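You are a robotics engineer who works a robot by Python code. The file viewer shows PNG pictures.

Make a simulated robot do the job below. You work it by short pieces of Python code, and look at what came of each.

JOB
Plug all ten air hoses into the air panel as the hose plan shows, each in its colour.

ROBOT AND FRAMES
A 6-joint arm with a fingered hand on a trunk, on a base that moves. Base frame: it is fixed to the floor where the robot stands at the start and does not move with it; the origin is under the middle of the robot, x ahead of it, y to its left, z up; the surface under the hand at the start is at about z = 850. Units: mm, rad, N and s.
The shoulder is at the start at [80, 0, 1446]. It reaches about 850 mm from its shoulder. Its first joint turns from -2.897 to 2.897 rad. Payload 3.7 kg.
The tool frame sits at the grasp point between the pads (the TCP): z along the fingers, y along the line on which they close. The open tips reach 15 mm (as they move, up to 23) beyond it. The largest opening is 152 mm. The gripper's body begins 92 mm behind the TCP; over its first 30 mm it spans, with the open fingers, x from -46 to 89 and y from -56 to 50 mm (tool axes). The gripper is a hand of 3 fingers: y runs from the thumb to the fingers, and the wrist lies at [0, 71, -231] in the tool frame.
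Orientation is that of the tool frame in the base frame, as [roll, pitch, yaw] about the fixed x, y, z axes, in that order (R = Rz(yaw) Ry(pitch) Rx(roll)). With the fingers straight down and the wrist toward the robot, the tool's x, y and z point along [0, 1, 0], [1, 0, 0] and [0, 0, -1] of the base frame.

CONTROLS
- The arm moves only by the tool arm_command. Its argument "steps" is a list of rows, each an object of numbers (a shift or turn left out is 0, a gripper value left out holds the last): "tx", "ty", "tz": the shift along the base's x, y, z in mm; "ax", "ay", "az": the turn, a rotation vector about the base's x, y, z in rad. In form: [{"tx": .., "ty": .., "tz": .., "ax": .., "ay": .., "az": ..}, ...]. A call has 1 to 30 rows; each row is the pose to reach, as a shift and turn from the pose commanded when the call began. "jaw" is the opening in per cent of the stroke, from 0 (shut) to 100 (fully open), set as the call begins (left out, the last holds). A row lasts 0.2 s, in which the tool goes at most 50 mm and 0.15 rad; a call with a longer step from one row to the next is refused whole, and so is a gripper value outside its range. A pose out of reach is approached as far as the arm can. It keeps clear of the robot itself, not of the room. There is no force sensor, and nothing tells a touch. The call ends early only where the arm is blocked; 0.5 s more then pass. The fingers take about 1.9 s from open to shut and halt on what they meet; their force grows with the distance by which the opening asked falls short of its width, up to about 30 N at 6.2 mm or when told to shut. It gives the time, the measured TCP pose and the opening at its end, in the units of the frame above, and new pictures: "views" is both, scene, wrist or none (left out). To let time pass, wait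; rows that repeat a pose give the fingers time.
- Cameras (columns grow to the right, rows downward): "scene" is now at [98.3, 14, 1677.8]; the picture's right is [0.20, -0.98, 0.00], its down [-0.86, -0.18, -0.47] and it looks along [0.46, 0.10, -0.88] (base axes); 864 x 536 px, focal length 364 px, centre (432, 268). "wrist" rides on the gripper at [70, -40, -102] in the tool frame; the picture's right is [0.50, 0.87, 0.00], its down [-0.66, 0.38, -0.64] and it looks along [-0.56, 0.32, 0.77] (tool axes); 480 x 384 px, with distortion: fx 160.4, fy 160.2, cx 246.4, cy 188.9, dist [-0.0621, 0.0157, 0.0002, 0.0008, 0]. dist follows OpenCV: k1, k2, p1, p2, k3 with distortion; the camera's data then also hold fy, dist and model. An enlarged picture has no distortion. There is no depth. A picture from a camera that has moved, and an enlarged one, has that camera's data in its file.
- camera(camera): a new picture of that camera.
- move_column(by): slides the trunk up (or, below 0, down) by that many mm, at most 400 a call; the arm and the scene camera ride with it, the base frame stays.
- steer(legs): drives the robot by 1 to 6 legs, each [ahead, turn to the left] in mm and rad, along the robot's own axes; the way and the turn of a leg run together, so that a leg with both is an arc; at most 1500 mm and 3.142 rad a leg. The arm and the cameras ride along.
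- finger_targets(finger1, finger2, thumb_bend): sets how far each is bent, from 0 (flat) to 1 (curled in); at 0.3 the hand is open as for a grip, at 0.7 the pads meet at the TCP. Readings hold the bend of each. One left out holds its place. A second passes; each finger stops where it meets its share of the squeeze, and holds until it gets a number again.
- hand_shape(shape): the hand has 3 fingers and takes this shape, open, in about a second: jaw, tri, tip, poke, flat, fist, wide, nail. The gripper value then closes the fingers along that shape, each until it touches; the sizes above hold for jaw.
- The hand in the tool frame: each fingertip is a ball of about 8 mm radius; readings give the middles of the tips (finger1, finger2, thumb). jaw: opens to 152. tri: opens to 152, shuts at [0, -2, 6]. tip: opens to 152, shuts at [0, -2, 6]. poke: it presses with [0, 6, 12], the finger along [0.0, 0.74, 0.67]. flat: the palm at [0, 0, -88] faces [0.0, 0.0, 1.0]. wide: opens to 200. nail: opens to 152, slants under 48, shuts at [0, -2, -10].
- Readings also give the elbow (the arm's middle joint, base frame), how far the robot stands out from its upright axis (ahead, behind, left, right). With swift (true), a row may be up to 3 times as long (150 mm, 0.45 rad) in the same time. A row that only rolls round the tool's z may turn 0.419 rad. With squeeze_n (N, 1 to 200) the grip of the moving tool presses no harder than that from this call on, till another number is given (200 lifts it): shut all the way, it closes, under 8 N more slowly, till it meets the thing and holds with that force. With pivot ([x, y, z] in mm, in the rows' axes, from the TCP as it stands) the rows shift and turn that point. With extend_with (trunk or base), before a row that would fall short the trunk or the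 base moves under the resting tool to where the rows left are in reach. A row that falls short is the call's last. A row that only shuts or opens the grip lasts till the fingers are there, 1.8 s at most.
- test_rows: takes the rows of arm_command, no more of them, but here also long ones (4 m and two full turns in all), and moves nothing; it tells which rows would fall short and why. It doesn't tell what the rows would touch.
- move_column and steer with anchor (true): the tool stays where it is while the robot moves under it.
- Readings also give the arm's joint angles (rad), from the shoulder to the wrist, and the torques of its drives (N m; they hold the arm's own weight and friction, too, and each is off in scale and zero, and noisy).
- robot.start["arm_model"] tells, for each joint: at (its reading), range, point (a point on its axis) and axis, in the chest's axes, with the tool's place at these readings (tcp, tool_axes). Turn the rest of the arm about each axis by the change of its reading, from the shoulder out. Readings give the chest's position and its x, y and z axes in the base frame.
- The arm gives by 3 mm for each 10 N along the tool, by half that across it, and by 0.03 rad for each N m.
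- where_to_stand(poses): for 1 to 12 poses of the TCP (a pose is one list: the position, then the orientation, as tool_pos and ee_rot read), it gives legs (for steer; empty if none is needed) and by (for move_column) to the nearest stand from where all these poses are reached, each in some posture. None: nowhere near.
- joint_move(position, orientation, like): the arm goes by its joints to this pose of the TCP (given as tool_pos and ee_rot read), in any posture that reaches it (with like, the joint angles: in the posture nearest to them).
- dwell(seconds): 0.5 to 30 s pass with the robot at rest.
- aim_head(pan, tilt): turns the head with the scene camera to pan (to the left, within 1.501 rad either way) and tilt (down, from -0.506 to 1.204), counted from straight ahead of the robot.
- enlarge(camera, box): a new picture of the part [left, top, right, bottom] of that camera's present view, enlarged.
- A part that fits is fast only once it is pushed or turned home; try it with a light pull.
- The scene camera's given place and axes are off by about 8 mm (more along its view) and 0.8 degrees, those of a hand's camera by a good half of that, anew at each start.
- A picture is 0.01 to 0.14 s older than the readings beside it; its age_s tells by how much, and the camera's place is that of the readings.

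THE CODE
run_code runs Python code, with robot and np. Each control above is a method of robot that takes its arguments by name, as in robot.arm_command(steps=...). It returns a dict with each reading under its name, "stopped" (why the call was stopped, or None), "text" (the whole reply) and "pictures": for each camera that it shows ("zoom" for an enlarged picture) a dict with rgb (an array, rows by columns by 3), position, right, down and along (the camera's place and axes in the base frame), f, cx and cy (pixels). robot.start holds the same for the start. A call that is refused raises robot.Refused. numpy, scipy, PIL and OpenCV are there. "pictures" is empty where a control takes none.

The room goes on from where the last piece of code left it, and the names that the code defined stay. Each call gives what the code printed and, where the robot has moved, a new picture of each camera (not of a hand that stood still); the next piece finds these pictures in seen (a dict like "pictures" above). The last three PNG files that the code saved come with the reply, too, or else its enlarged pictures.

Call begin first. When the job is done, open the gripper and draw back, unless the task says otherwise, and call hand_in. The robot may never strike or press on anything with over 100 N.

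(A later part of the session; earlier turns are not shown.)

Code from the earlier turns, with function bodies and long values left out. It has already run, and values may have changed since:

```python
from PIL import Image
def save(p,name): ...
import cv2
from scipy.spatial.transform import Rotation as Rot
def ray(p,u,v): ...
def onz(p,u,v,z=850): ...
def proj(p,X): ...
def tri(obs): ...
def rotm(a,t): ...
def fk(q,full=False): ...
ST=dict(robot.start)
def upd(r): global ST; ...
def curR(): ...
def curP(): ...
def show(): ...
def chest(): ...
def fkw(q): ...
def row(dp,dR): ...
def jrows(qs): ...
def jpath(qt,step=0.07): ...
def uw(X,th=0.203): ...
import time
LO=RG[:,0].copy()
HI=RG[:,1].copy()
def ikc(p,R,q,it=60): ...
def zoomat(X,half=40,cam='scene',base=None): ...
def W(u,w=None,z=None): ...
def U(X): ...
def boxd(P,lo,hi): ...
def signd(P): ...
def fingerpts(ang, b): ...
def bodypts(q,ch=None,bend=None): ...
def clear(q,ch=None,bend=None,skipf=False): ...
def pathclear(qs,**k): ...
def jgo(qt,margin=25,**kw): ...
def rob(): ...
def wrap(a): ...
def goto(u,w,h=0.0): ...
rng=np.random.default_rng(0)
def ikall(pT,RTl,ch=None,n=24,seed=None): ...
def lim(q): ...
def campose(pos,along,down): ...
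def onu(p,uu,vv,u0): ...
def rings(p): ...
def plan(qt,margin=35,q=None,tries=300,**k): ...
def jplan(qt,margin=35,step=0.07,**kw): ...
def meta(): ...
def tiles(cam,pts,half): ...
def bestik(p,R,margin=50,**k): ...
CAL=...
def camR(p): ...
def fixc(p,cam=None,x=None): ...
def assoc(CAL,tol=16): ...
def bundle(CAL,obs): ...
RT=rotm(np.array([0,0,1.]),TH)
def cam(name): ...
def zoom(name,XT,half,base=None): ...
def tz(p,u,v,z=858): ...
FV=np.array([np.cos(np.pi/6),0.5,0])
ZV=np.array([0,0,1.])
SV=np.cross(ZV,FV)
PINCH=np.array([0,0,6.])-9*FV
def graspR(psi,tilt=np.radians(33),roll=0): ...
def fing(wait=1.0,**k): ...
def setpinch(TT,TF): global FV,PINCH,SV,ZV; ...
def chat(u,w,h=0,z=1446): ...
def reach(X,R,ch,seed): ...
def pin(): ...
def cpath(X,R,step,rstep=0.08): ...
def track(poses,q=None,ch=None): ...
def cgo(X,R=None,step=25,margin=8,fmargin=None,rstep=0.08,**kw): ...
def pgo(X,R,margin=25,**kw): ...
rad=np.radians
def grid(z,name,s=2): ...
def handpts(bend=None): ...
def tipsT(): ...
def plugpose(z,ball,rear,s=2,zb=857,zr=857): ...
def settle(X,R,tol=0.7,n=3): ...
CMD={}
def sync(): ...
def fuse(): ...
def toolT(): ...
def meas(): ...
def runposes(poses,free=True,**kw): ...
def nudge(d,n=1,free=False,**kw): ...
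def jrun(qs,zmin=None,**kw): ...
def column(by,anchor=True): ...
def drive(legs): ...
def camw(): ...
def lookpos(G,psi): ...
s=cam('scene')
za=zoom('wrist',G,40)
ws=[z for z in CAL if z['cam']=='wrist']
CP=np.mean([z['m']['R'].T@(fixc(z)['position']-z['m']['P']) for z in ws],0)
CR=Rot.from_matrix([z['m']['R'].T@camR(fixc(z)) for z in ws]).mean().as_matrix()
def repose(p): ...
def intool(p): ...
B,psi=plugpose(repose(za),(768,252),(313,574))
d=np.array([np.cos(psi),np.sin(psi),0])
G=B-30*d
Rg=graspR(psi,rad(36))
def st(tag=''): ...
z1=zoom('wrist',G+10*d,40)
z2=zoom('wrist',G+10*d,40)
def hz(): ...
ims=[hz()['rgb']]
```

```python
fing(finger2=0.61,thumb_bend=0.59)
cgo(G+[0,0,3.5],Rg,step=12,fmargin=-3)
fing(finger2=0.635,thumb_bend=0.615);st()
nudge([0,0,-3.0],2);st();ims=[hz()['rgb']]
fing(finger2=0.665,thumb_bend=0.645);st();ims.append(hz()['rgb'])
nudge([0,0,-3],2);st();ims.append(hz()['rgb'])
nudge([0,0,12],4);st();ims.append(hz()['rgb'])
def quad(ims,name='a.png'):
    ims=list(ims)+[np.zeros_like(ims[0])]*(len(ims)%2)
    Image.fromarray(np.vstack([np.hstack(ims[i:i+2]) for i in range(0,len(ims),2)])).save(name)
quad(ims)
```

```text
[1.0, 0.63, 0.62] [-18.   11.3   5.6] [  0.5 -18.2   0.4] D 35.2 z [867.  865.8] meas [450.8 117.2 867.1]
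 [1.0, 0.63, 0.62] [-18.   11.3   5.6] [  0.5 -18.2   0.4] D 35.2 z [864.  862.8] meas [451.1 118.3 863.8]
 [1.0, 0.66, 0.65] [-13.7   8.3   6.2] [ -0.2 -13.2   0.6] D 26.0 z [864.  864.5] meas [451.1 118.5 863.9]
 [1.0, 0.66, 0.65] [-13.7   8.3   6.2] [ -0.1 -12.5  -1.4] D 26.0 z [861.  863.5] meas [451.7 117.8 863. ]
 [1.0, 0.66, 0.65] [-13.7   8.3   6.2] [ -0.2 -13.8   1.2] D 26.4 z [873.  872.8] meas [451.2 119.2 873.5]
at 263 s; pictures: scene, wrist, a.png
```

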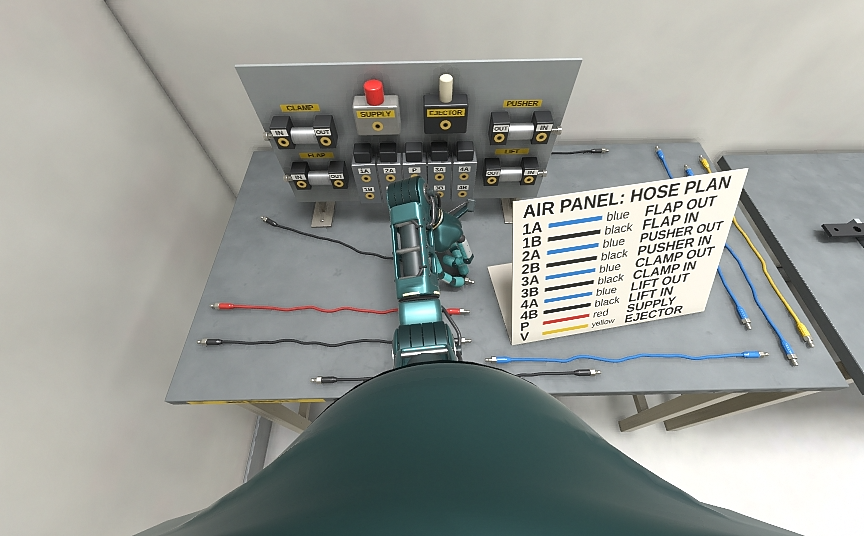

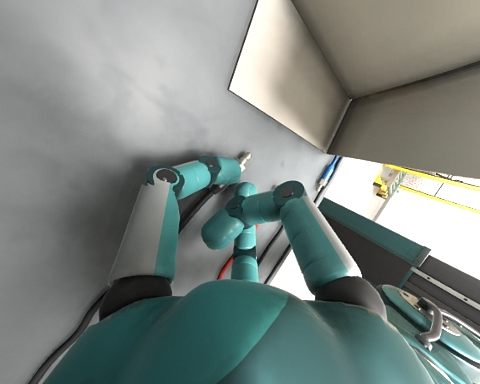

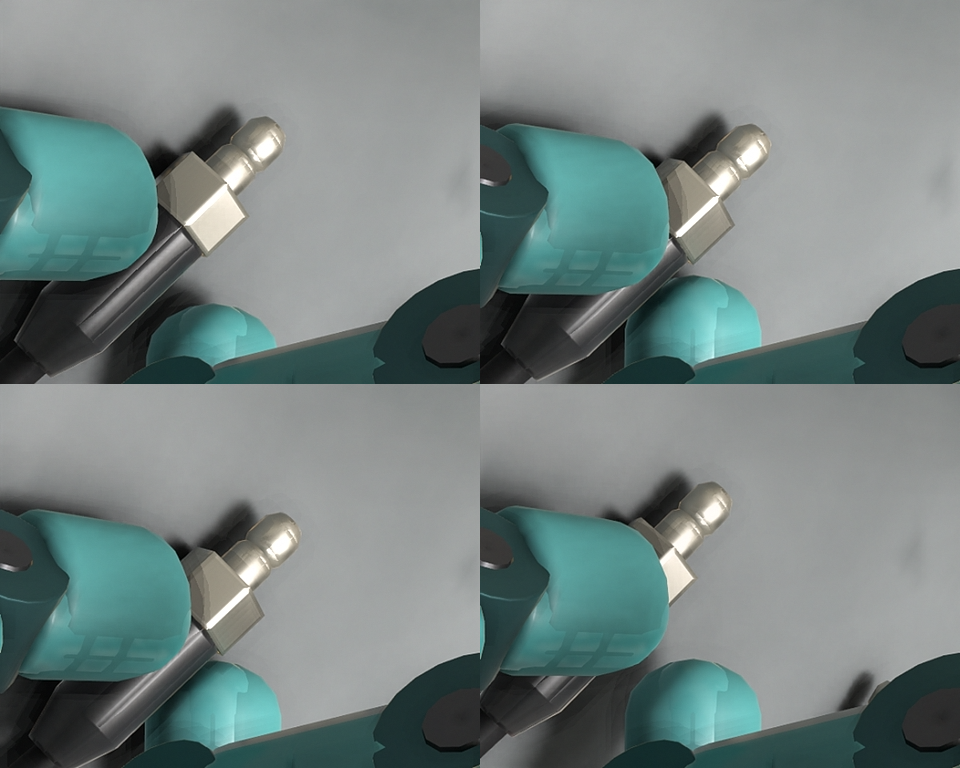

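```python
fing(finger2=0.61,thumb_bend=0.59)
G=B-32*d;G[2]=863
cgo(G+[0,0,3.5],Rg,step=12,fmargin=-3)
fing(finger2=0.635,thumb_bend=0.615);st()
nudge([0,0,-6.5],3);st();ims=[hz()['rgb']]
fing(finger2=0.675,thumb_bend=0.655);st()
for i in range(9):
    nudge([0,0,0.4]);upd(robot.dwell(seconds=0.5));st(pin()[0][2].round(1))
    if i in(3,8): ims.append(hz()['rgb'])
nudge([0,0,12],6);st();ims.append(hz()['rgb'])
quad(ims)
```

```text
[1.0, 0.63, 0.63] [-19.2  10.3   5.7] [  0.2 -18.3   1.4] D 34.8 z [866.  864.9] meas [452.4 120.6 867.2]
 [1.0, 0.63, 0.62] [-17.7  11.2   6.7] [  0.3 -18.9   0.1] D 35.7 z [859.8 859.2] meas [451.4 120.5 860.2]
 [1.0, 0.68, 0.84] [-10.5   5.5   7.5] [ 0.9 -0.6 -8.8] D 20.8 z [859.6 874.6] meas [451.7 122.  860. ]
860.5 [1.0, 0.69, 0.84] [-8.3  5.4  7.6] [ 0.2 -5.8 -6.5] D 19.9 z [860.8 870.6] meas [453.5 120.6 862.9]
860.9 [1.0, 0.69, 0.81] [-9.1  5.2  6.6] [ 0.3 -4.4 -5.8] D 18.3 z [861.6 871.1] meas [451.7 121.5 861.5]
861.3 [1.0, 0.69, 0.81] [-9.1  5.2  6.6] [ 0.3 -4.4 -5.8] D 18.3 z [862.  871.5] meas [451.8 121.5 861.5]
861.7 [1.0, 0.69, 0.81] [-9.1  5.2  6.6] [ 0.3 -4.4 -5.8] D 18.3 z [862.4 871.9] meas [452.5 120.8 861.4]
862.1 [1.0, 0.69, 0.66] [-9.1  5.2  6.6] [-0.5 -5.  -4.9] D 17.6 z [862.8 871. ] meas [450.3 121.5 862.7]
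862.5 [1.0, 0.69, 0.66] [-9.1  5.2  6.6] [-0.5 -5.  -4.9] D 17.6 z [863.2 871.4] meas [450.3 121.5 862.7]
862.9 [1.0, 0.69, 0.66] [-9.1  5.2  6.6] [-0.5 -5.  -4.9] D 17.6 z [863.6 871.8] meas [449.  120.8 862.7]
863.3 [1.0, 0.69, 0.66] [-9.1  5.2  6.6] [-0.5 -5.  -4.9] D 17.6 z [864.  872.2] meas [449.  120.8 862.7]
863.7 [1.0, 0.69, 0.66] [-9.1  5.2  6.6] [-0.5 -5.  -4.9] D 17.6 z [864.4 872.6] meas [449.  120.8 862.7]
 [1.0, 0.69, 0.66] [-9.1  5.2  6.6] [-0.5 -5.  -4.9] D 17.6 z [876.4 884.6] meas [450.3 122.7 877.1]
at 281 s; pictures: scene, wrist, a.png
```

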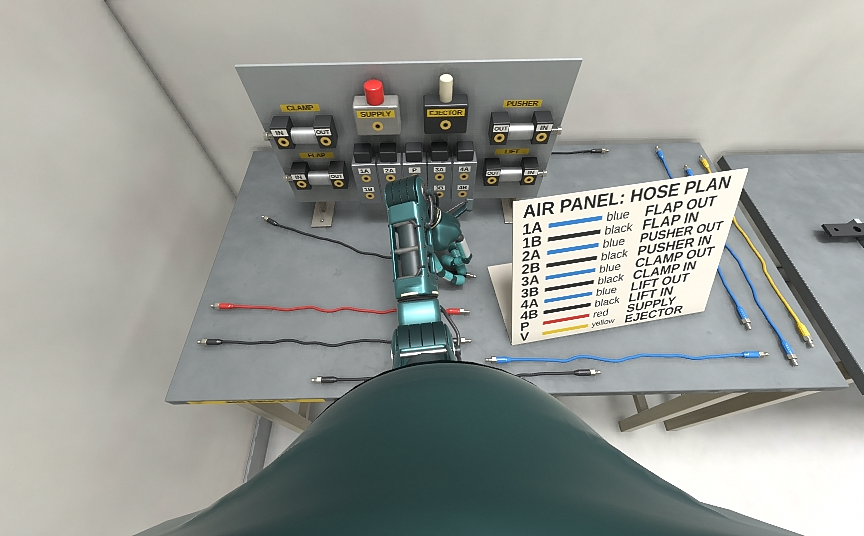

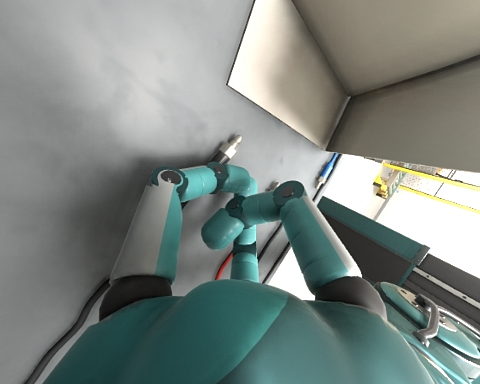

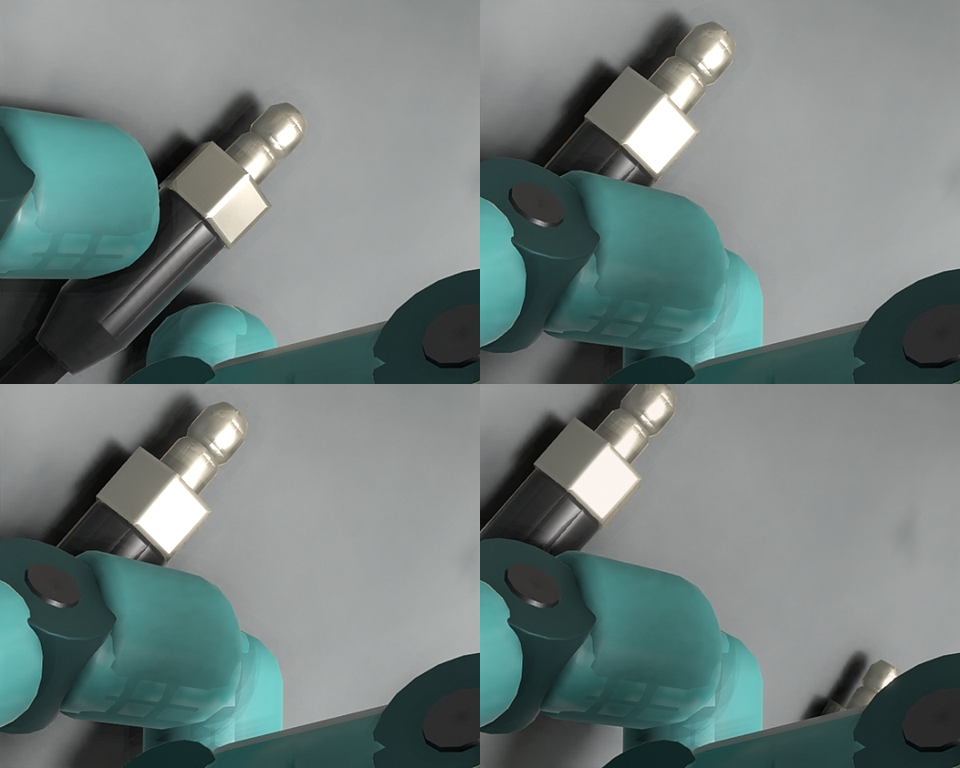

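```python
nudge([0,0,50],3)
fing(finger2=0.5,thumb_bend=0.45);fing(finger1=0.55);fing(thumb_bend=0.6);print(ST['fingertips'])
fing(thumb_bend=1.0,wait=2);fing(finger1=0.6,finger2=0.6);print(ST['fingertips'])
TT=np.array([-15.2,8.8,6.]);TF=np.array([15.2,8.8,6.]);setpinch(TT,TF);print(PINCH,SV,ZV,FV)
def st(tag=''):
    t=np.array(ST['fingertips']);print(tag,ST['bend'],t[0],t[1],'D',np.linalg.norm(t[1]-t[0]).round(1),'z',tipsT()[:2,2].round(1),'meas',meas().round(1))
def lookpos(G,psi):
    d=np.array([np.cos(psi),np.sin(psi),0]);l=np.array([-d[1],d[0],0]);return np.array([G[0],G[1],905.])-22*d+42*l
G=np.array([460,120,857.]);psi=rad(-103)
for tilt in (20,30,40):
  R=graspR(psi,rad(tilt))
  for q in ikall(G+[0,0,5]-R@PINCH,R): print(tilt,q.round(2),round(lim(q),2),clear(q,skipf=True))
```

```text
[[31.7, 18.8, 5.6], [-40.2, 22.5, 5.5], [0.1, -27.1, 5.6]]
[[23.2, 14.1, 6.4], [-23.6, 13.3, 5.8], [-0.1, 29.9, -40.1]]
[0.  8.8 6. ] [1. 0. 0.] [0. 0. 1.] [ 0. -1.  0.]
20 [-0.16  0.56  0.    1.21 -1.08 -2.   -1.55] 0.01 (52.6, 'sign', 38)
30 [-0.22  0.61  0.    1.01 -1.21 -2.01 -1.46] 0.0 (70.2, 'parts', 9)
at 293 s; pictures: scene, wrist
```

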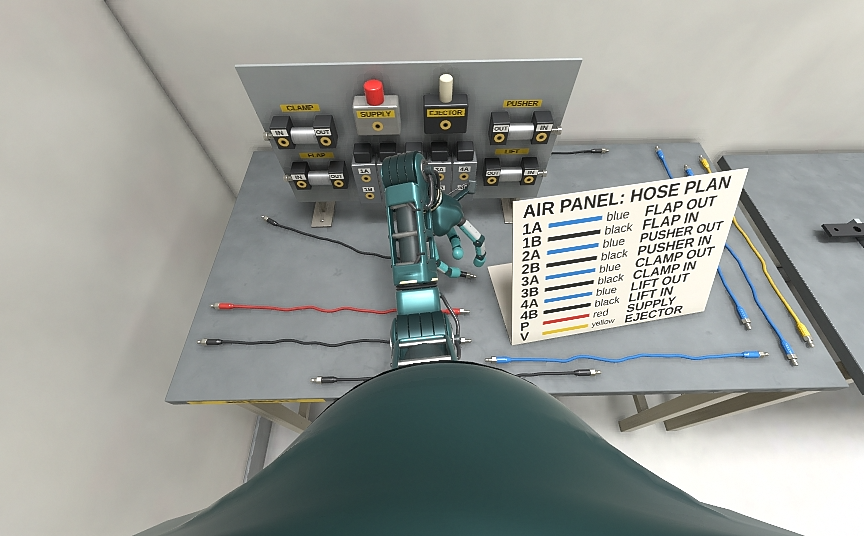

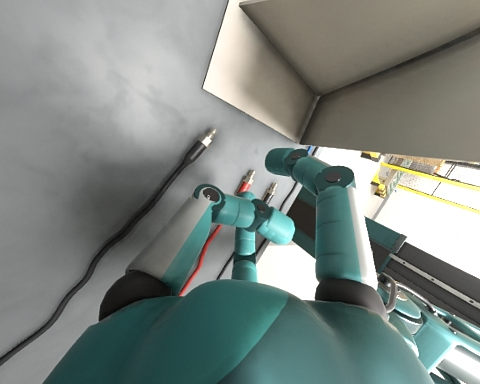

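```python
c,C=chest()
for dz in (0,40,80,120):
 for tilt in (25,32):
  R=graspR(psi,rad(tilt));ch=(c+[0,0,dz],C)
  for q in ikall(G+[0,0,5]-R@PINCH,R,ch): print(dz,tilt,q.round(2),round(lim(q),2),clear(q,ch,skipf=True))
print(ST['joint angles'])
```

```text
0 25 [-0.19  0.58  0.    1.12 -1.15 -2.   -1.51] 0.0 (61.9, 'sign', 38)
40 25 [-0.19  0.59  0.    0.94 -1.09 -1.93 -1.35] 0.08 (61.9, 'sign', 38)
40 32 [-0.23  0.67  0.    0.72 -1.15 -1.94 -1.24] 0.07 (68.9, 'parts', 9)
80 25 [-0.19  0.65  0.    0.67 -1.03 -1.83 -1.16] 0.18 (61.9, 'sign', 38)
[-0.093, 0.56, 0.0, 1.536, -0.394, -1.806, 2.801]
at 293 s; pictures: none, as the robot has not moved
```

```python
column(70,anchor=False)
nudge([-30,40,20],2,free=True)
TILT=rad(27)
pgo(lookpos(G,psi)+[0,0,15],graspR(psi,TILT));cgo(lookpos(G,psi));show()
za=repose(zoom('wrist',G,40));grid(za,'a.png')
```

```text
Traceback (most recent call last):
  File "code51", line 4, in <module>
    pgo(lookpos(G,psi)+[0,0,15],graspR(psi,TILT));cgo(lookpos(G,psi));show()
    ~~~^^^^^^^^^^^^^^^^^^^^^^^^^^^^^^^^^^^^^^^^^^
  File "code30", line 35, in pgo
    q=bestik(np.array(X,float)-R@PINCH,R,margin);assert q is not None,'no ik';jplan(q,**kw);cgo(X,R)
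                                                                              ~~~~~^^^^^^^^
  File "code24", line 28, in jplan
    for v in plan(np.array(qt,float),margin):
             ~~~~^^^^^^^^^^^^^^^^^^^^^^^^^^^
  File "code24", line 26, in plan
    raise RuntimeError('no path')
RuntimeError: no path
at 296 s; pictures: scene, wrist
```

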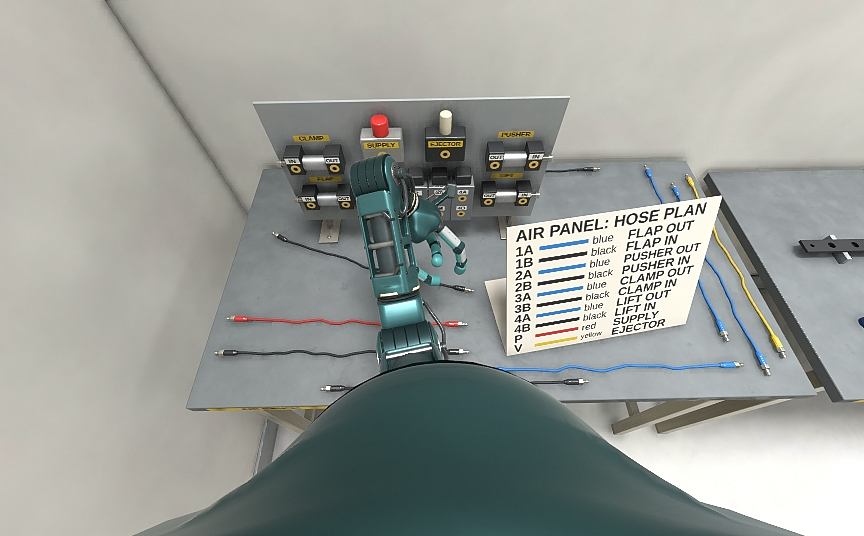

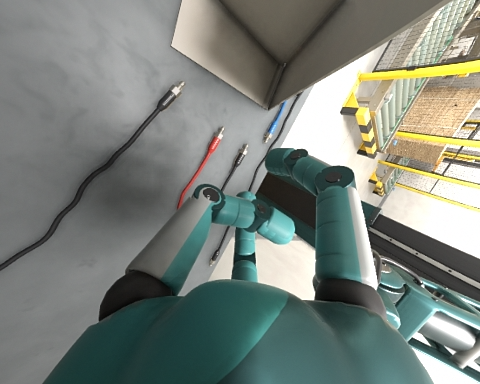

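```python
_hp={}
_handpts=handpts
def handpts(bend=None):
    k=str((bend,ST['bend'],ST['fingertips']))
    if k not in _hp:
        if len(_hp)>20: _hp.clear()
        _hp[k]=_handpts(bend)
    return _hp[k]
def selfok(q):
    p,R,pts,axs=fk(q,True);H=handpts();A=p+H[:,:3]@R.T
    A=np.vstack([np.c_[A,H[:,3]],np.r_[pts[2],65],np.r_[pts[4],50]])
    d=boxd(A[:,:3],[-300,-130,-1400],[-30,130,400])-A[:,3]
    d2=boxd(A[:-2,:3],[-100,-150,-100],[190,150,400])-A[:-2,3]
    return d.min()>15 and d2.min()>30
def plan(qt,margin=35,q=None,tries=1500,**k):
    q=np.array(ST['joint angles']) if q is None else q
    m=min(margin,clear(q,**k)[0]-3,clear(qt,**k)[0]-3)
    def free(x): return clear(x,**k)[0]>m and selfok(x)
    def ok(a,b):
        n=max(2,int(np.abs((b-a)*[1,1,0,1,.6,.6,.5]).max()/0.05)+1)
        return all(free(a+(b-a)*s) for s in rng.permutation(np.linspace(0,1,n+1)[1:]))
    if ok(q,qt): return [qt]
    lo=np.maximum(LO+0.1,np.minimum(q,qt)-[0.6,0.5,0,0.5,0.8,0.3,0.4]);hi=np.minimum(HI-0.1,np.maximum(q,qt)+[0.6,0.5,0,1.0,0.8,0.8,0.4]);lo[1]=max(lo[1],-0.15);lo[2]=hi[2]=0
    if q[5]<0 and qt[5]<0: hi[5]=min(hi[5],-0.3)
    lo=np.minimum(lo,hi)
    T=[[(q,-1)],[(qt,-1)]];path=None
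    for t in range(tries):
        A,Bt=T[t%2],T[1-t%2];x=rng.uniform(lo,hi)
        i=int(np.argmin([np.linalg.norm(n[0]-x) for n in A]));a=A[i][0];L=np.linalg.norm(x-a);x=a+(x-a)*min(1,0.8/L)
        if not free(x) or not ok(a,x): continue
        A.append((x,i));j=int(np.argmin([np.linalg.norm(n[0]-x) for n in Bt]))
        if ok(x,Bt[j][0]):
            def back(Tr,i):
                o=[]
                while i>=0: o.append(Tr[i][0]);i=Tr[i][1]
                return o
            path=back(A,len(A)-1)[::-1]+back(Bt,j)
            if t%2: path=path[::-1]
            break
    if path is None: raise RuntimeError('no path')
    i=0;out=[]
    while i<len(path)-1:
        j=len(path)-1
        while j>i+1 and not ok(path[i],path[j]): j-=1
        out.append(path[j]);i=j
    return out
R=graspR(psi,TILT);qt=bestik(lookpos(G,psi)+[0,0,15]-R@PINCH,R,25);t0=time.time();pl=plan(qt);print(time.time()-t0,np.array(pl).round(2),[U(fkw(x)[0]).round() for x in pl])
for v in pl: jrun(jpath(v))
cgo(lookpos(G,psi),R);show()
za=repose(zoom('wrist',G,40));grid(za,'a.png')
```

```text
1.1074676513671875 [[-0.75  0.04  0.    1.62 -1.52 -1.53 -0.35]
 [-0.21  0.88  0.    0.46 -1.06 -1.86 -1.18]] [array([ 472.,  306., 1001.]), array([505., 127., 929.])]
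Traceback (most recent call last):
  File "code52", line 49, in <module>
    cgo(lookpos(G,psi),R);show()
    ~~~^^^^^^^^^^^^^^^^^^
  File "code30", line 26, in cgo
    poses=cpath(X,R,step,rstep);qs=track(poses)
                                   ~~~~~^^^^^^^
  File "code30", line 14, in track
    assert e<1.0,('unreachable',p.round(),q2.round(2),e)
           ^^^^^
AssertionError: ('unreachable', array([505., 127., 914.]), array([-0.21,  1.01,  0.  ,  0.1 , -1.01, -1.75, -0.97]), np.float64(3.189991074969753))
at 310 s; pictures: scene, wrist
```

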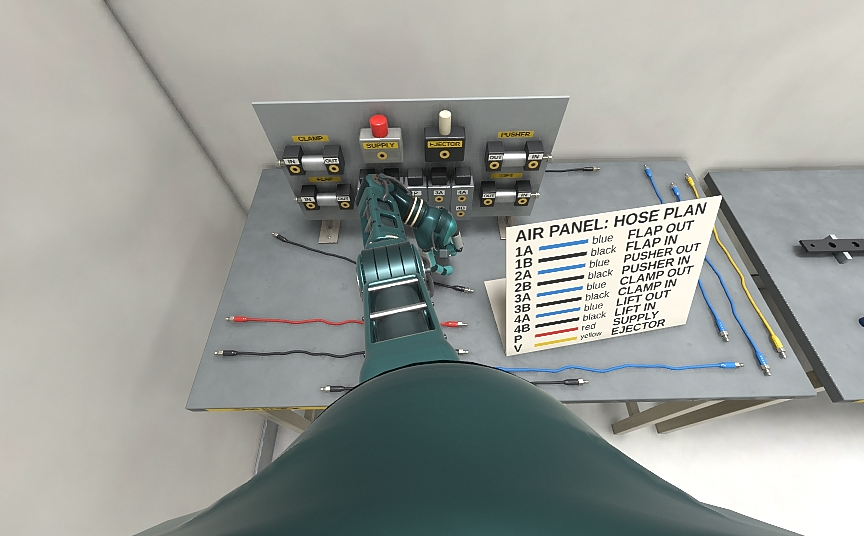

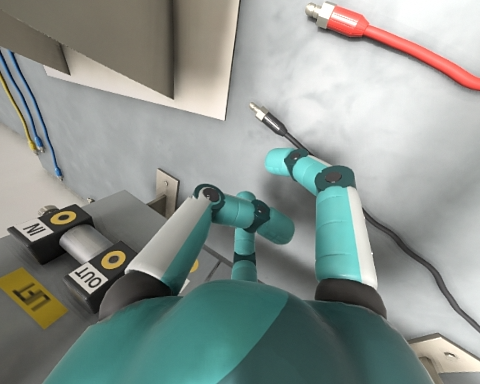

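```python
za=repose(zoom('wrist',G,40));grid(za,'a.png');show()
```

```text
{'time': 309.8, 'tool_pos': [472.5, 221.2, 928.3], 'ee_rot': [-2.678, -0.002, 3.105], 'opening': 39.6, 'bend': [0.6, 0.6, 1.0], 'joint angles': [-0.211, 0.871, 0.0, 0.485, -1.058, -1.869, -1.187], 'robot x, y, heading': [-86.9, 167.8, 0.19], 'chest position': [-91.3, 166.3, 1386.6], 'stopped': None}
at 310 s; pictures: a.png
```

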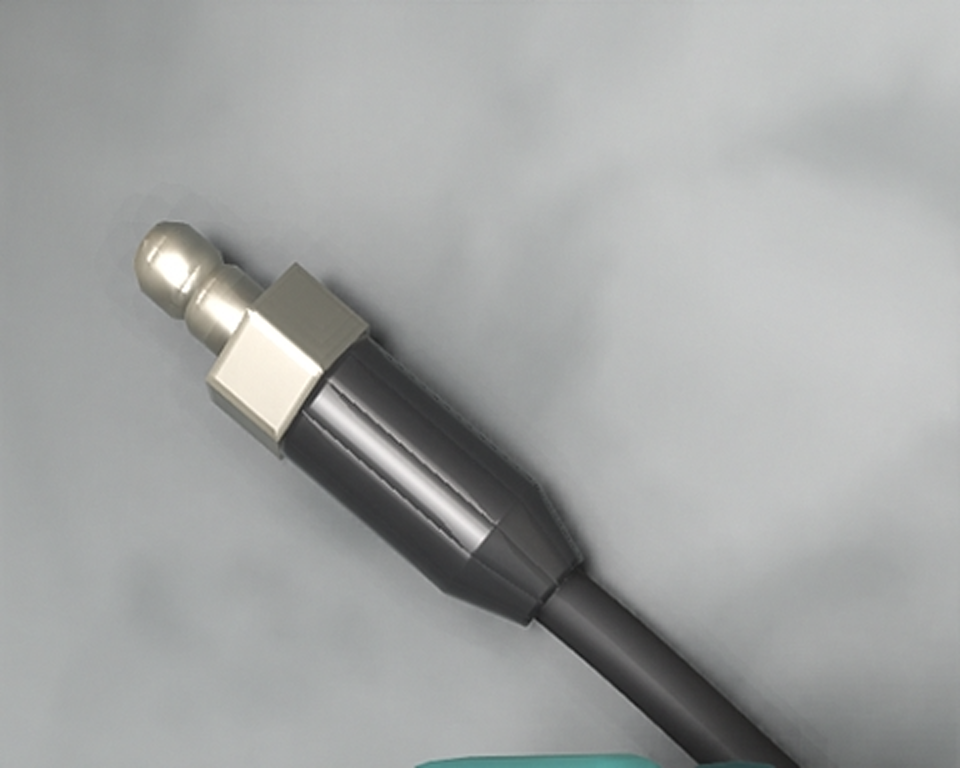

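```python
column(-25)
B,psi=plugpose(za,(176,266),(556,595))
d=np.array([np.cos(psi),np.sin(psi),0]);G=B-32*d;G[2]=861;Rg=graspR(psi,TILT)
cgo(G+[0,0,40],Rg);cgo(G+[0,0,15],Rg,fmargin=0);cgo(G+[0,0,4],Rg,step=6,fmargin=-3);st()
def hz(u=240,v=160):
    z=robot.enlarge(camera='wrist',box=[u-40,v-32,u+40,v+32])['pictures']['zoom'];z['cam']='wrist';return repose(z)
fing(finger1=0.63,finger2=0.63);st()
nudge([0,0,-4.0],2);st();ims=[hz()['rgb']]
fing(finger1=0.652,finger2=0.652);st();ims.append(hz()['rgb'])
fing(finger1=0.672,finger2=0.672);st();ims.append(hz()['rgb'])
for i in range(4):
    nudge([0,0,0.5]);st(pin()[0][2].round(1))
nudge([0,0,12],6);st();ims.append(hz()['rgb'])
quad(ims)
```

```text
ball [458.6  85.8 857. ] len 47.8 psi -105.4
 [0.6, 0.6, 1.0] [23.2 14.1  6.4] [-23.6  13.3   5.8] D 46.8 z [862.4 863.3] meas [468.5 116.8 865.7]
 [0.63, 0.63, 1.0] [18.6 11.6  6.2] [-19.   11.1   6.4] D 37.6 z [863.7 863.8] meas [468.4 116.9 865.7]
 [0.63, 0.63, 1.0] [18.  11.1  6.7] [-19.   11.1   6.4] D 37.0 z [859.5 859.8] meas [468.6 116.6 859.8]
 [0.65, 0.65, 1.0] [16.3  9.3  6.4] [-16.    8.8   5.6] D 32.3 z [860.6 861.5] meas [468.3 116.7 859.7]
 [0.66, 0.68, 1.0] [12.7  7.7  8.5] [-10.2   5.4   6.5] D 23.1 z [859.4 862.3] meas [468.2 117.  860.3]
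861.7 [0.66, 0.68, 1.0] [12.7  7.7  8.5] [-10.2   5.4   6.5] D 23.1 z [859.9 862.8] meas [468.2 117.  860.3]
862.2 [0.66, 0.68, 1.0] [12.7  7.7  8.5] [-10.2   5.4   6.5] D 23.1 z [860.4 863.3] meas [468.2 117.  860.3]
862.7 [0.66, 0.68, 1.0] [12.7  7.7  8.5] [-10.2   5.4   6.5] D 23.1 z [860.9 863.8] meas [467.6 116.7 861.6]
863.2 [0.66, 0.68, 1.0] [12.7  7.7  8.5] [-10.2   5.4   6.5] D 23.1 z [861.4 864.3] meas [467.1 115.8 862.1]
 [0.67, 0.67, 1.0] [12.   6.9  5.7] [-12.6   7.3   5.4] D 24.6 z [876.3 876.4] meas [469.3 116.2 874.6]
at 323 s; pictures: scene, wrist, a.png
```

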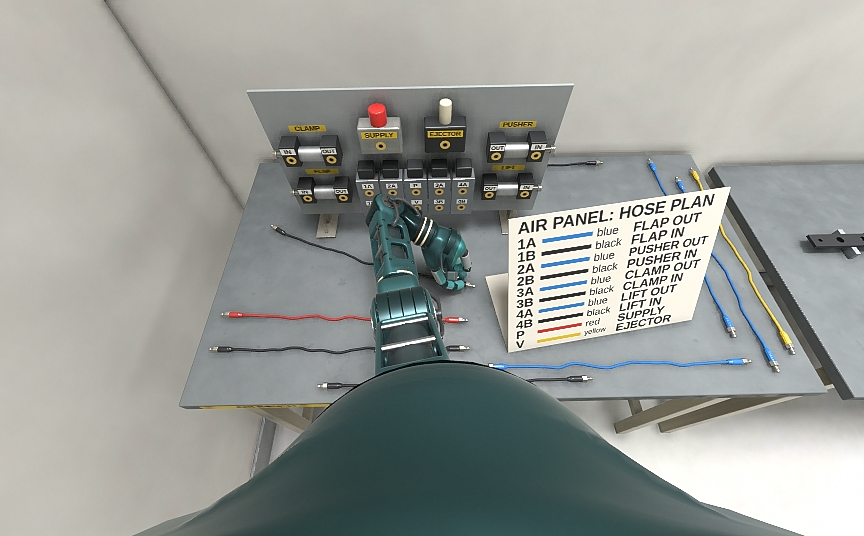

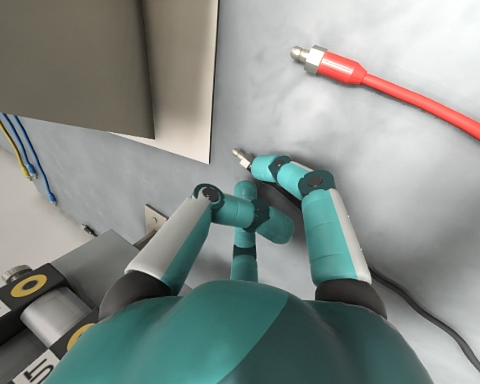

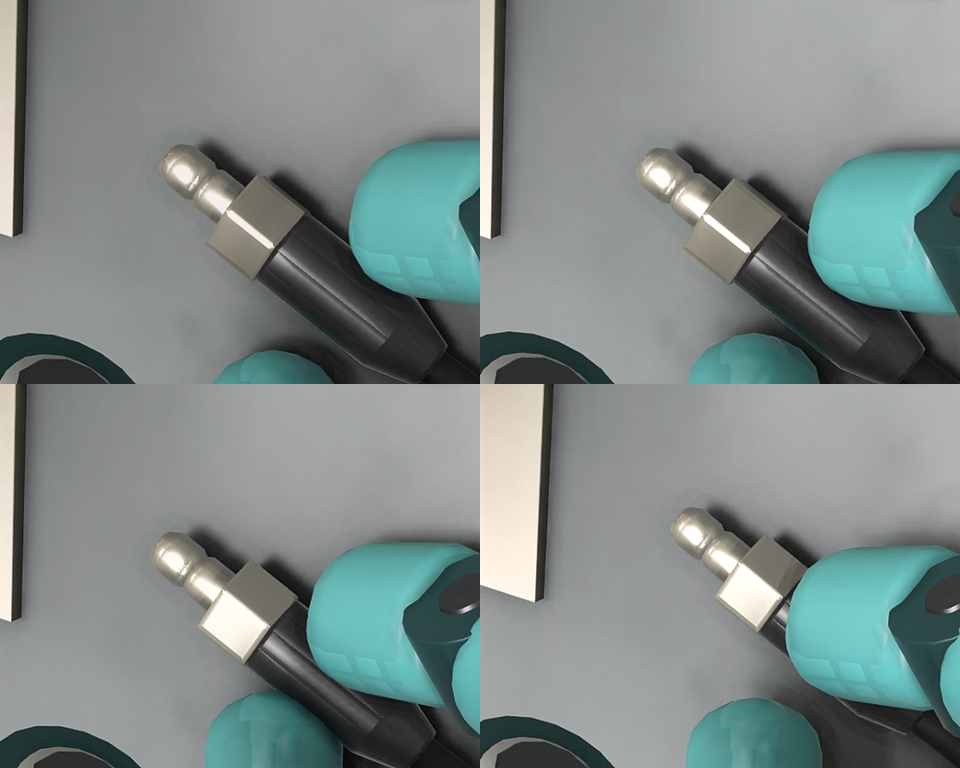

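```python
z=hz(255,175);zt=intool(z);im=cv2.resize(z['rgb'],None,fx=2,fy=2,interpolation=cv2.INTER_CUBIC)
for t in ST['fingertips']:
    uv=proj(zt,t)*2;dist=np.linalg.norm(np.array(t)-CP)
    cv2.circle(im,(int(uv[0]),int(uv[1])),3,(255,0,0),-1);cv2.circle(im,(int(uv[0]),int(uv[1])),int(2*z['f']*8/dist),(255,0,0),1)
Image.fromarray(im).save('a.png')
zs=zoom('scene',pin()[0],24);im=zs['rgb'].copy()
for t in tipsT():
    uv=proj(zs,W(t));dist=np.linalg.norm(W(t)-zs['position'])
    cv2.circle(im,(int(uv[0]),int(uv[1])),3,(255,0,0),-1);cv2.circle(im,(int(uv[0]),int(uv[1])),int(zs['f']*8/dist),(255,0,0),1)
Image.fromarray(im).save('b.png')
```

```text
at 323 s; pictures: a.png, b.png
```

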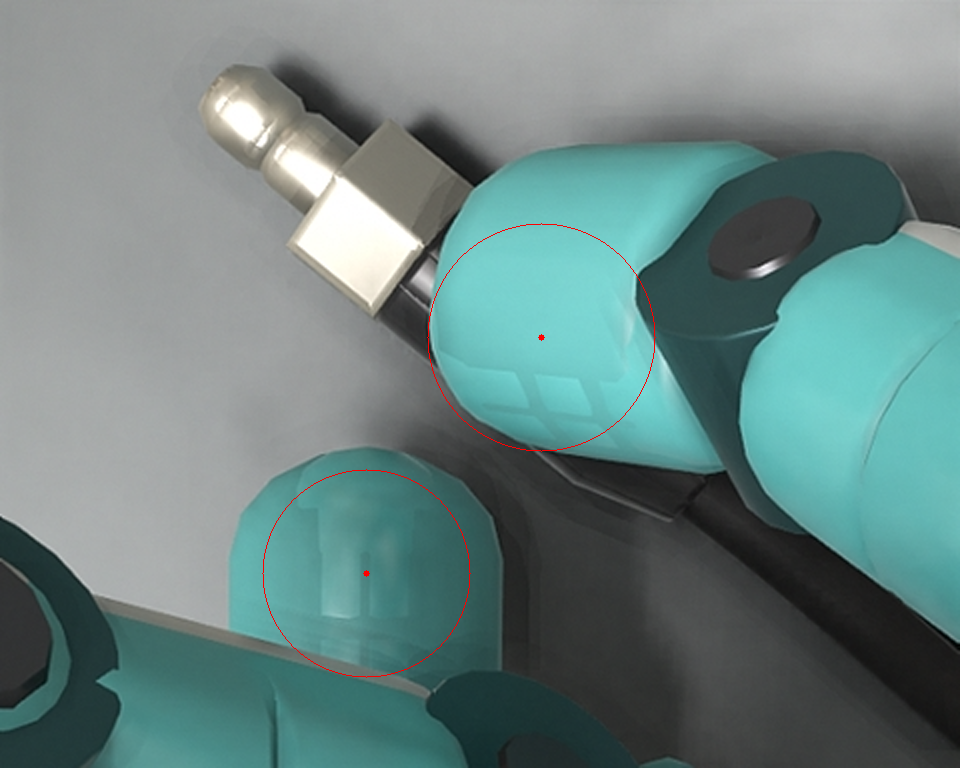

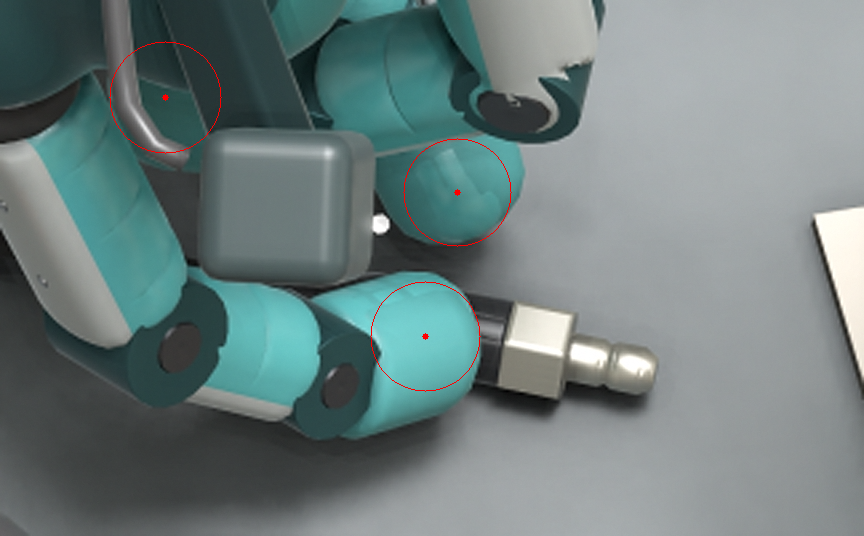

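```python
nudge([0,0,70],4,free=True)
upd(robot.hand_shape(shape='nail'));print(ST['fingertips'],ST['opening'])
for j in (40,32,26,22,18,14,10,5,0):
    upd(robot.arm_command(steps=[{}]*5,jaw=j));print(j,ST['opening'],ST['bend'],ST['fingertips'])
    if j==14: save(cam('wrist'),'a.png');zs=zoom('scene',pin()[0]+[0,0,20],36);save(zs,'b.png')
upd(robot.arm_command(steps=[{}]*5,jaw=22))
```

```text
resync [  1.4  -1.3 -37. ]
[[72.0, 40.9, 6.1], [-71.4, 43.1, 6.4], [-0.2, -78.6, 7.1]] 147.3
40 59.4 [0.56, 0.56, 0.46] [[32.8, 18.6, -1.3], [-33.3, 19.8, -1.8], [0.1, -39.0, -1.0]]
32 48.5 [0.61, 0.61, 0.48] [[28.6, 16.0, -10.9], [-28.4, 15.3, -9.8], [0.8, -31.6, -9.2]]
26 37.8 [0.65, 0.65, 0.51] [[23.6, 13.5, -10.1], [-23.3, 14.1, -10.6], [0.1, -27.5, -10.0]]
22 32.7 [0.67, 0.67, 0.53] [[22.6, 12.5, -10.2], [-22.1, 11.1, -9.6], [0.1, -25.5, -10.1]]
18 26.9 [0.69, 0.69, 0.54] [[18.8, 10.8, -9.9], [-18.7, 11.6, -10.3], [0.0, -22.0, -9.7]]
14 20.5 [0.71, 0.7, 0.56] [[15.7, 9.3, -9.5], [-17.1, 10.5, -9.5], [0.2, -19.3, -9.8]]
10 14.4 [0.72, 0.72, 0.58] [[14.2, 7.8, -9.1], [-14.2, 7.3, -10.0], [-0.1, -15.7, -9.9]]
5 8.0 [0.73, 0.73, 0.6] [[11.4, 5.5, -9.5], [-10.7, 6.5, -9.9], [0.4, -11.5, -11.0]]
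0 0.0 [0.76, 0.76, 0.9] [[6.3, 3.5, -10.0], [-5.9, 3.3, -11.2], [-0.1, -5.6, -11.4]]
at 342 s; pictures: scene, wrist, a.png, b.png
```

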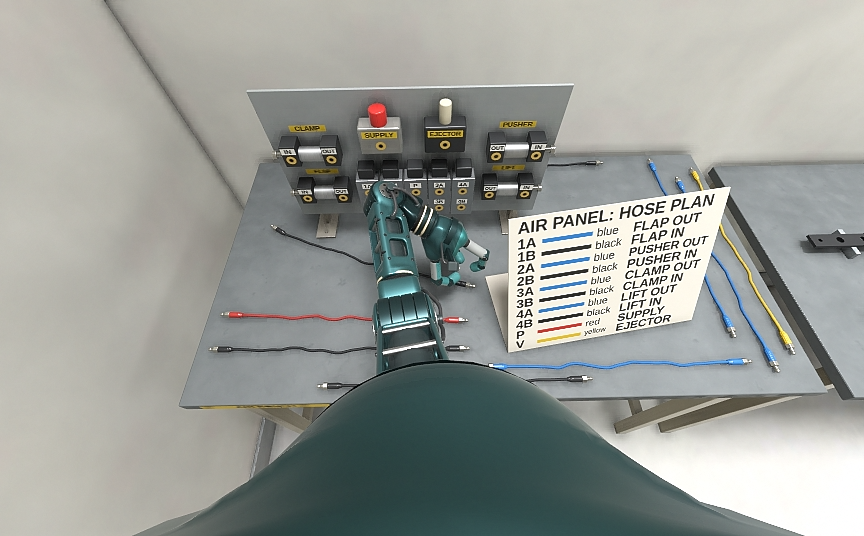

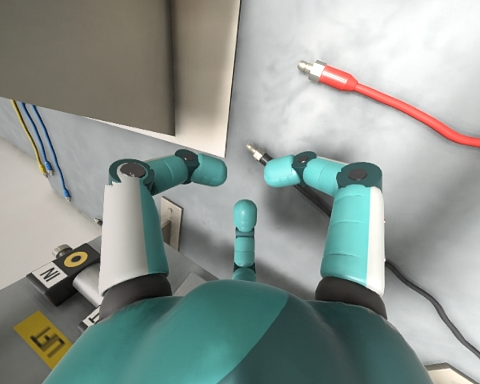

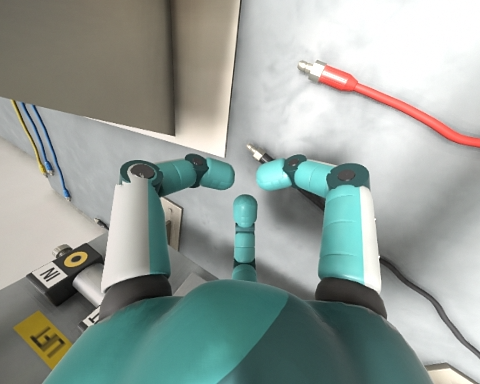

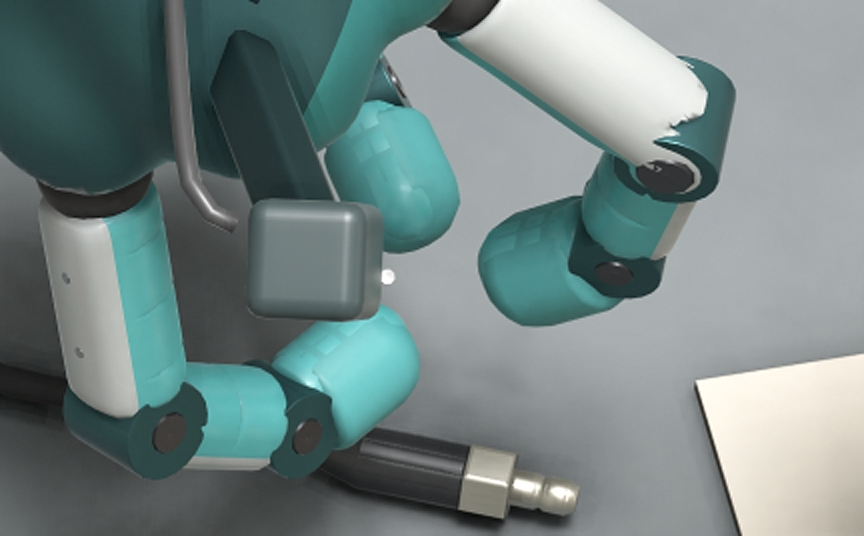

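```python
def runposes(poses,free=True,**kw):
    track(poses)
    for i in range(0,len(poses),30):
        p0,R0=toolT();ch=poses[i:i+30]
        r=upd(robot.arm_command(steps=[row(RT@(p-p0),RT@R@R0.T@RT.T) for p,R in ch],**kw))
        if r['stopped'] or 'short' in r['text']: sync();print(r['text'][-400:]);raise RuntimeError(r['stopped'] or 'short')
        CMD['p'],CMD['R']=ch[-1][0].copy(),Rot.from_matrix(ch[-1][1]).as_matrix()
        if free: fuse()
    return r
sync()
def downR(psi,sgn):
    x=sgn*np.array([np.cos(psi),np.sin(psi),0]);z=np.array([0,0,-1.]);return np.array([x,np.cross(z,x),z]).T
for sgn in (1,-1):
  for dz in (0,60):
    R=downR(psi,sgn);c,C=chest();ch=(c+[0,0,dz],C)
    for q in ikall(G+[0,0,-10],R,ch): print(sgn,dz,q.round(2),round(lim(q),2),clear(q,ch,skipf=True))
show()
```

```text
1 0 [ 0.12  0.25  0.    1.61 -0.1  -1.16 -2.99] 0.02 (13.5, 'sign', 44)
1 60 [ 0.12  0.24  0.    1.39 -0.12 -0.94 -2.96] 0.04 (13.5, 'sign', 44)
{'time': 342.2, 'tool_pos': [438.0, 197.4, 917.2], 'ee_rot': [-2.672, -0.002, 3.069], 'opening': 32.7, 'bend': [0.66, 0.66, 0.53], 'joint angles': [-0.187, 0.648, 0.0, 0.979, -1.15, -2.005, -1.442], 'robot x, y, heading': [-86.9, 167.8, 0.19], 'chest position': [-91.0, 166.5, 1363.9], 'stopped': None}
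at 342 s; pictures: none, as the robot has not moved
```

```python
def setT(p):
    global PINCH
    PINCH=np.array(p,float)
setT([0,-4.5,-10])
G=B-28*d;G[2]=861;Rd=downR(psi+rad(3),1)
qt=bestik(G+[0,25,90]-Rd@PINCH,Rd,15);print(qt)
if qt is None:
    for q in ikall(G+[0,25,90]-Rd@PINCH,Rd): print(q.round(2),clear(q))
```

```text
None
at 342 s; pictures: none, as the robot has not moved
```

```python
for dp in (-12,-8,-4,0,4,8,12,16,20):
    Rd=downR(psi+rad(dp),1)
    for dz in (0,60):
        for q in ikall(G+[0,0,dz]-Rd@PINCH,Rd): print(dp,dz,q.round(2),clear(q,skipf=True))
```

```text
-12 0 [ 0.09  0.25  0.    1.61 -0.26 -1.21 -2.74] (-6.1, 'sign', 44)
-12 60 [ 0.09  0.29  0.    1.78 -0.25 -1.41 -2.8 ] (28.8, 'sign', 37)
-8 0 [ 0.1   0.24  0.    1.62 -0.21 -1.19 -2.82] (-1.9, 'sign', 44)
-8 60 [ 0.1   0.29  0.    1.78 -0.2  -1.4  -2.87] (28.9, 'sign', 37)
-4 0 [ 0.11  0.24  0.    1.62 -0.15 -1.18 -2.91] (2.9, 'sign', 44)
-4 60 [ 0.11  0.28  0.    1.79 -0.15 -1.39 -2.94] (28.9, 'sign', 37)
0 0 [ 0.13  0.24  0.    1.63 -0.1  -1.17 -3.  ] (8.2, 'sign', 44)
16 0 [ 0.18  0.24  0.    1.62  0.14 -1.18  2.94] (10.6, 'sign', 39)
16 60 [ 0.18  0.28  0.    1.79  0.13 -1.39  2.97] (25.0, 'sign', 41)
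20 0 [ 0.2   0.24  0.    1.62  0.19 -1.19  2.85] (8.9, 'sign', 39)
20 60 [ 0.2   0.29  0.    1.79  0.18 -1.4   2.89] (24.2, 'sign', 41)
at 342 s; pictures: none, as the robot has not moved
```

```python
s=cam('scene');Bq=tz(s,223,315,857);Rq=tz(s,243,316,857);print(Bq,Rq)
G=np.array([386,560,857.]);psi=rad(90)
Rd=downR(psi,-1)
qt=bestik(G+[0,0,70]-Rd@PINCH,Rd,15);print(qt)
pl=plan(qt);print(np.array(pl).round(2),[U(fkw(x)[0]).round() for x in pl])
for v in pl: jrun(jpath(v))
za=repose(zoom('wrist',(Bq+Rq)/2,40));grid(za,'a.png')
```

```text
[400.139 658.604 857.   ] [396.569 612.412 857.   ]
[-0.922  0.583  0.     1.308 -0.542 -1.443 -2.276]
[[-0.92  0.58  0.    1.31 -0.54 -1.44 -2.28]] [array([382., 560., 917.])]
at 346 s; pictures: scene, wrist, a.png
```

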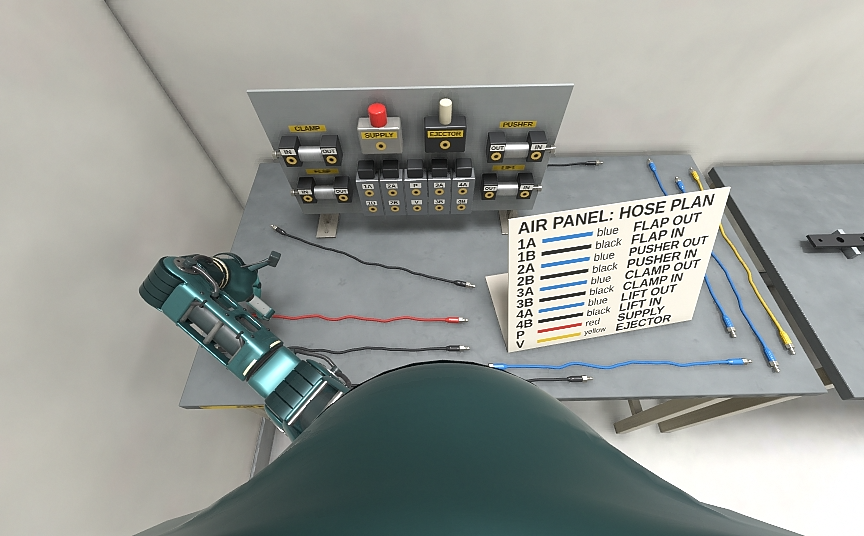

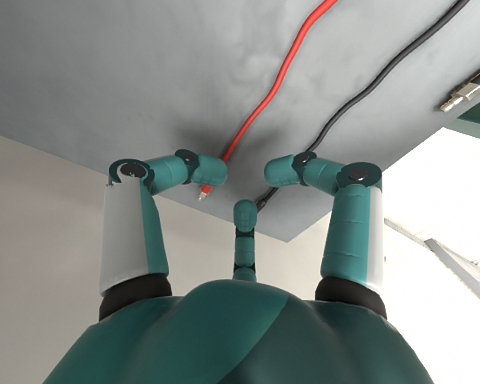

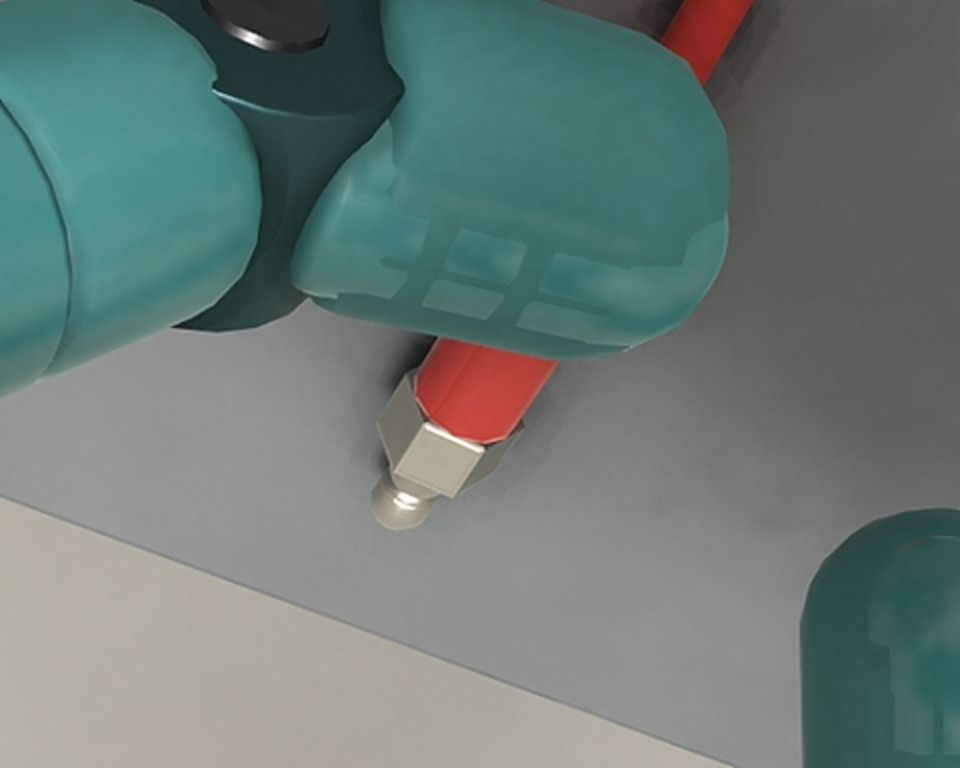

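```python
B,psi=plugpose(za,(402,500),(722,10),zr=855)
column(-90)
d=np.array([np.cos(psi),np.sin(psi),0]);G=B-27*d;Rd=downR(psi,-1)
def st3(tag=''):
    print(tag,'open',ST['opening'],ST['bend'],np.array(ST['fingertips']).ravel(),'z',tipsT()[:,2].round(1),'meas',meas().round(1),ST['joint torques'][1])
upd(robot.arm_command(steps=[{}]*4,jaw=20))
G[2]=875;cgo(G+[0,0,30],Rd);cgo(G,Rd,fmargin=0);st3()
for i in range(9):
    nudge([0,0,-2]);st3(pin()[0][2].round(1))
    if i>3 and np.mean(np.array(ST['fingertips'])[:,2])<-11.5: break
quad([hz(245,185)['rgb'],zoom('wrist',G,60)['rgb']])
```

```text
ball [398.4 658.  857. ] len 78.8 psi 86.7
 open 31.0 [0.67, 0.68, 0.54] [ 20.6  11.9  -9.9 -19.6  12.1  -9.9   0.1 -23.   -9.7] z [874.8 874.8 874.7] meas [398.4 630.4 874.8] 15.08
872.9 open 31.0 [0.67, 0.68, 0.54] [ 20.6  11.9  -9.9 -19.6  12.1  -9.9   0.1 -23.   -9.7] z [872.8 872.8 872.7] meas [398.1 630.5 873.2] 14.83
870.9 open 31.0 [0.67, 0.68, 0.54] [ 20.6  11.9  -9.9 -19.6  12.1  -9.9   0.1 -23.   -9.7] z [870.8 870.8 870.7] meas [398.5 630.1 870.9] 16.23
868.9 open 31.0 [0.67, 0.68, 0.54] [ 20.6  11.9  -9.9 -19.6  12.1  -9.9   0.1 -23.   -9.7] z [868.8 868.8 868.7] meas [399.2 630.6 870.1] 16.55
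866.9 open 31.0 [0.67, 0.68, 0.54] [ 20.6  11.9  -9.9 -19.6  12.1  -9.9   0.1 -23.   -9.7] z [866.8 866.8 866.7] meas [399.9 631.  867.6] 16.01
864.9 open 31.0 [0.67, 0.68, 0.54] [ 20.6  11.9  -9.9 -19.6  12.1  -9.9   0.1 -23.   -9.7] z [864.8 864.8 864.7] meas [397.6 631.8 867.2] 15.82
862.9 open 31.0 [0.67, 0.68, 0.54] [ 20.6  11.9  -9.9 -19.6  12.1  -9.9   0.1 -23.   -9.7] z [862.8 862.8 862.7] meas [398.2 630.1 863.7] 16.27
860.9 open 31.0 [0.67, 0.68, 0.54] [ 20.6  11.9  -9.9 -19.6  12.1  -9.9   0.1 -23.   -9.7] z [860.8 860.8 860.7] meas [397.9 629.3 862. ] 15.97
858.9 open 31.0 [0.67, 0.68, 0.54] [ 20.6  11.9  -9.9 -19.6  12.1  -9.9   0.1 -23.   -9.7] z [858.8 858.8 858.7] meas [399.6 630.9 860.1] 15.78
856.9 open 31.0 [0.67, 0.68, 0.54] [ 20.6  11.9  -9.9 -19.6  12.1  -9.9   0.1 -23.   -9.7] z [856.8 856.8 856.7] meas [398.6 631.4 858.1] 14.77
at 356 s; pictures: scene, wrist, a.png
```

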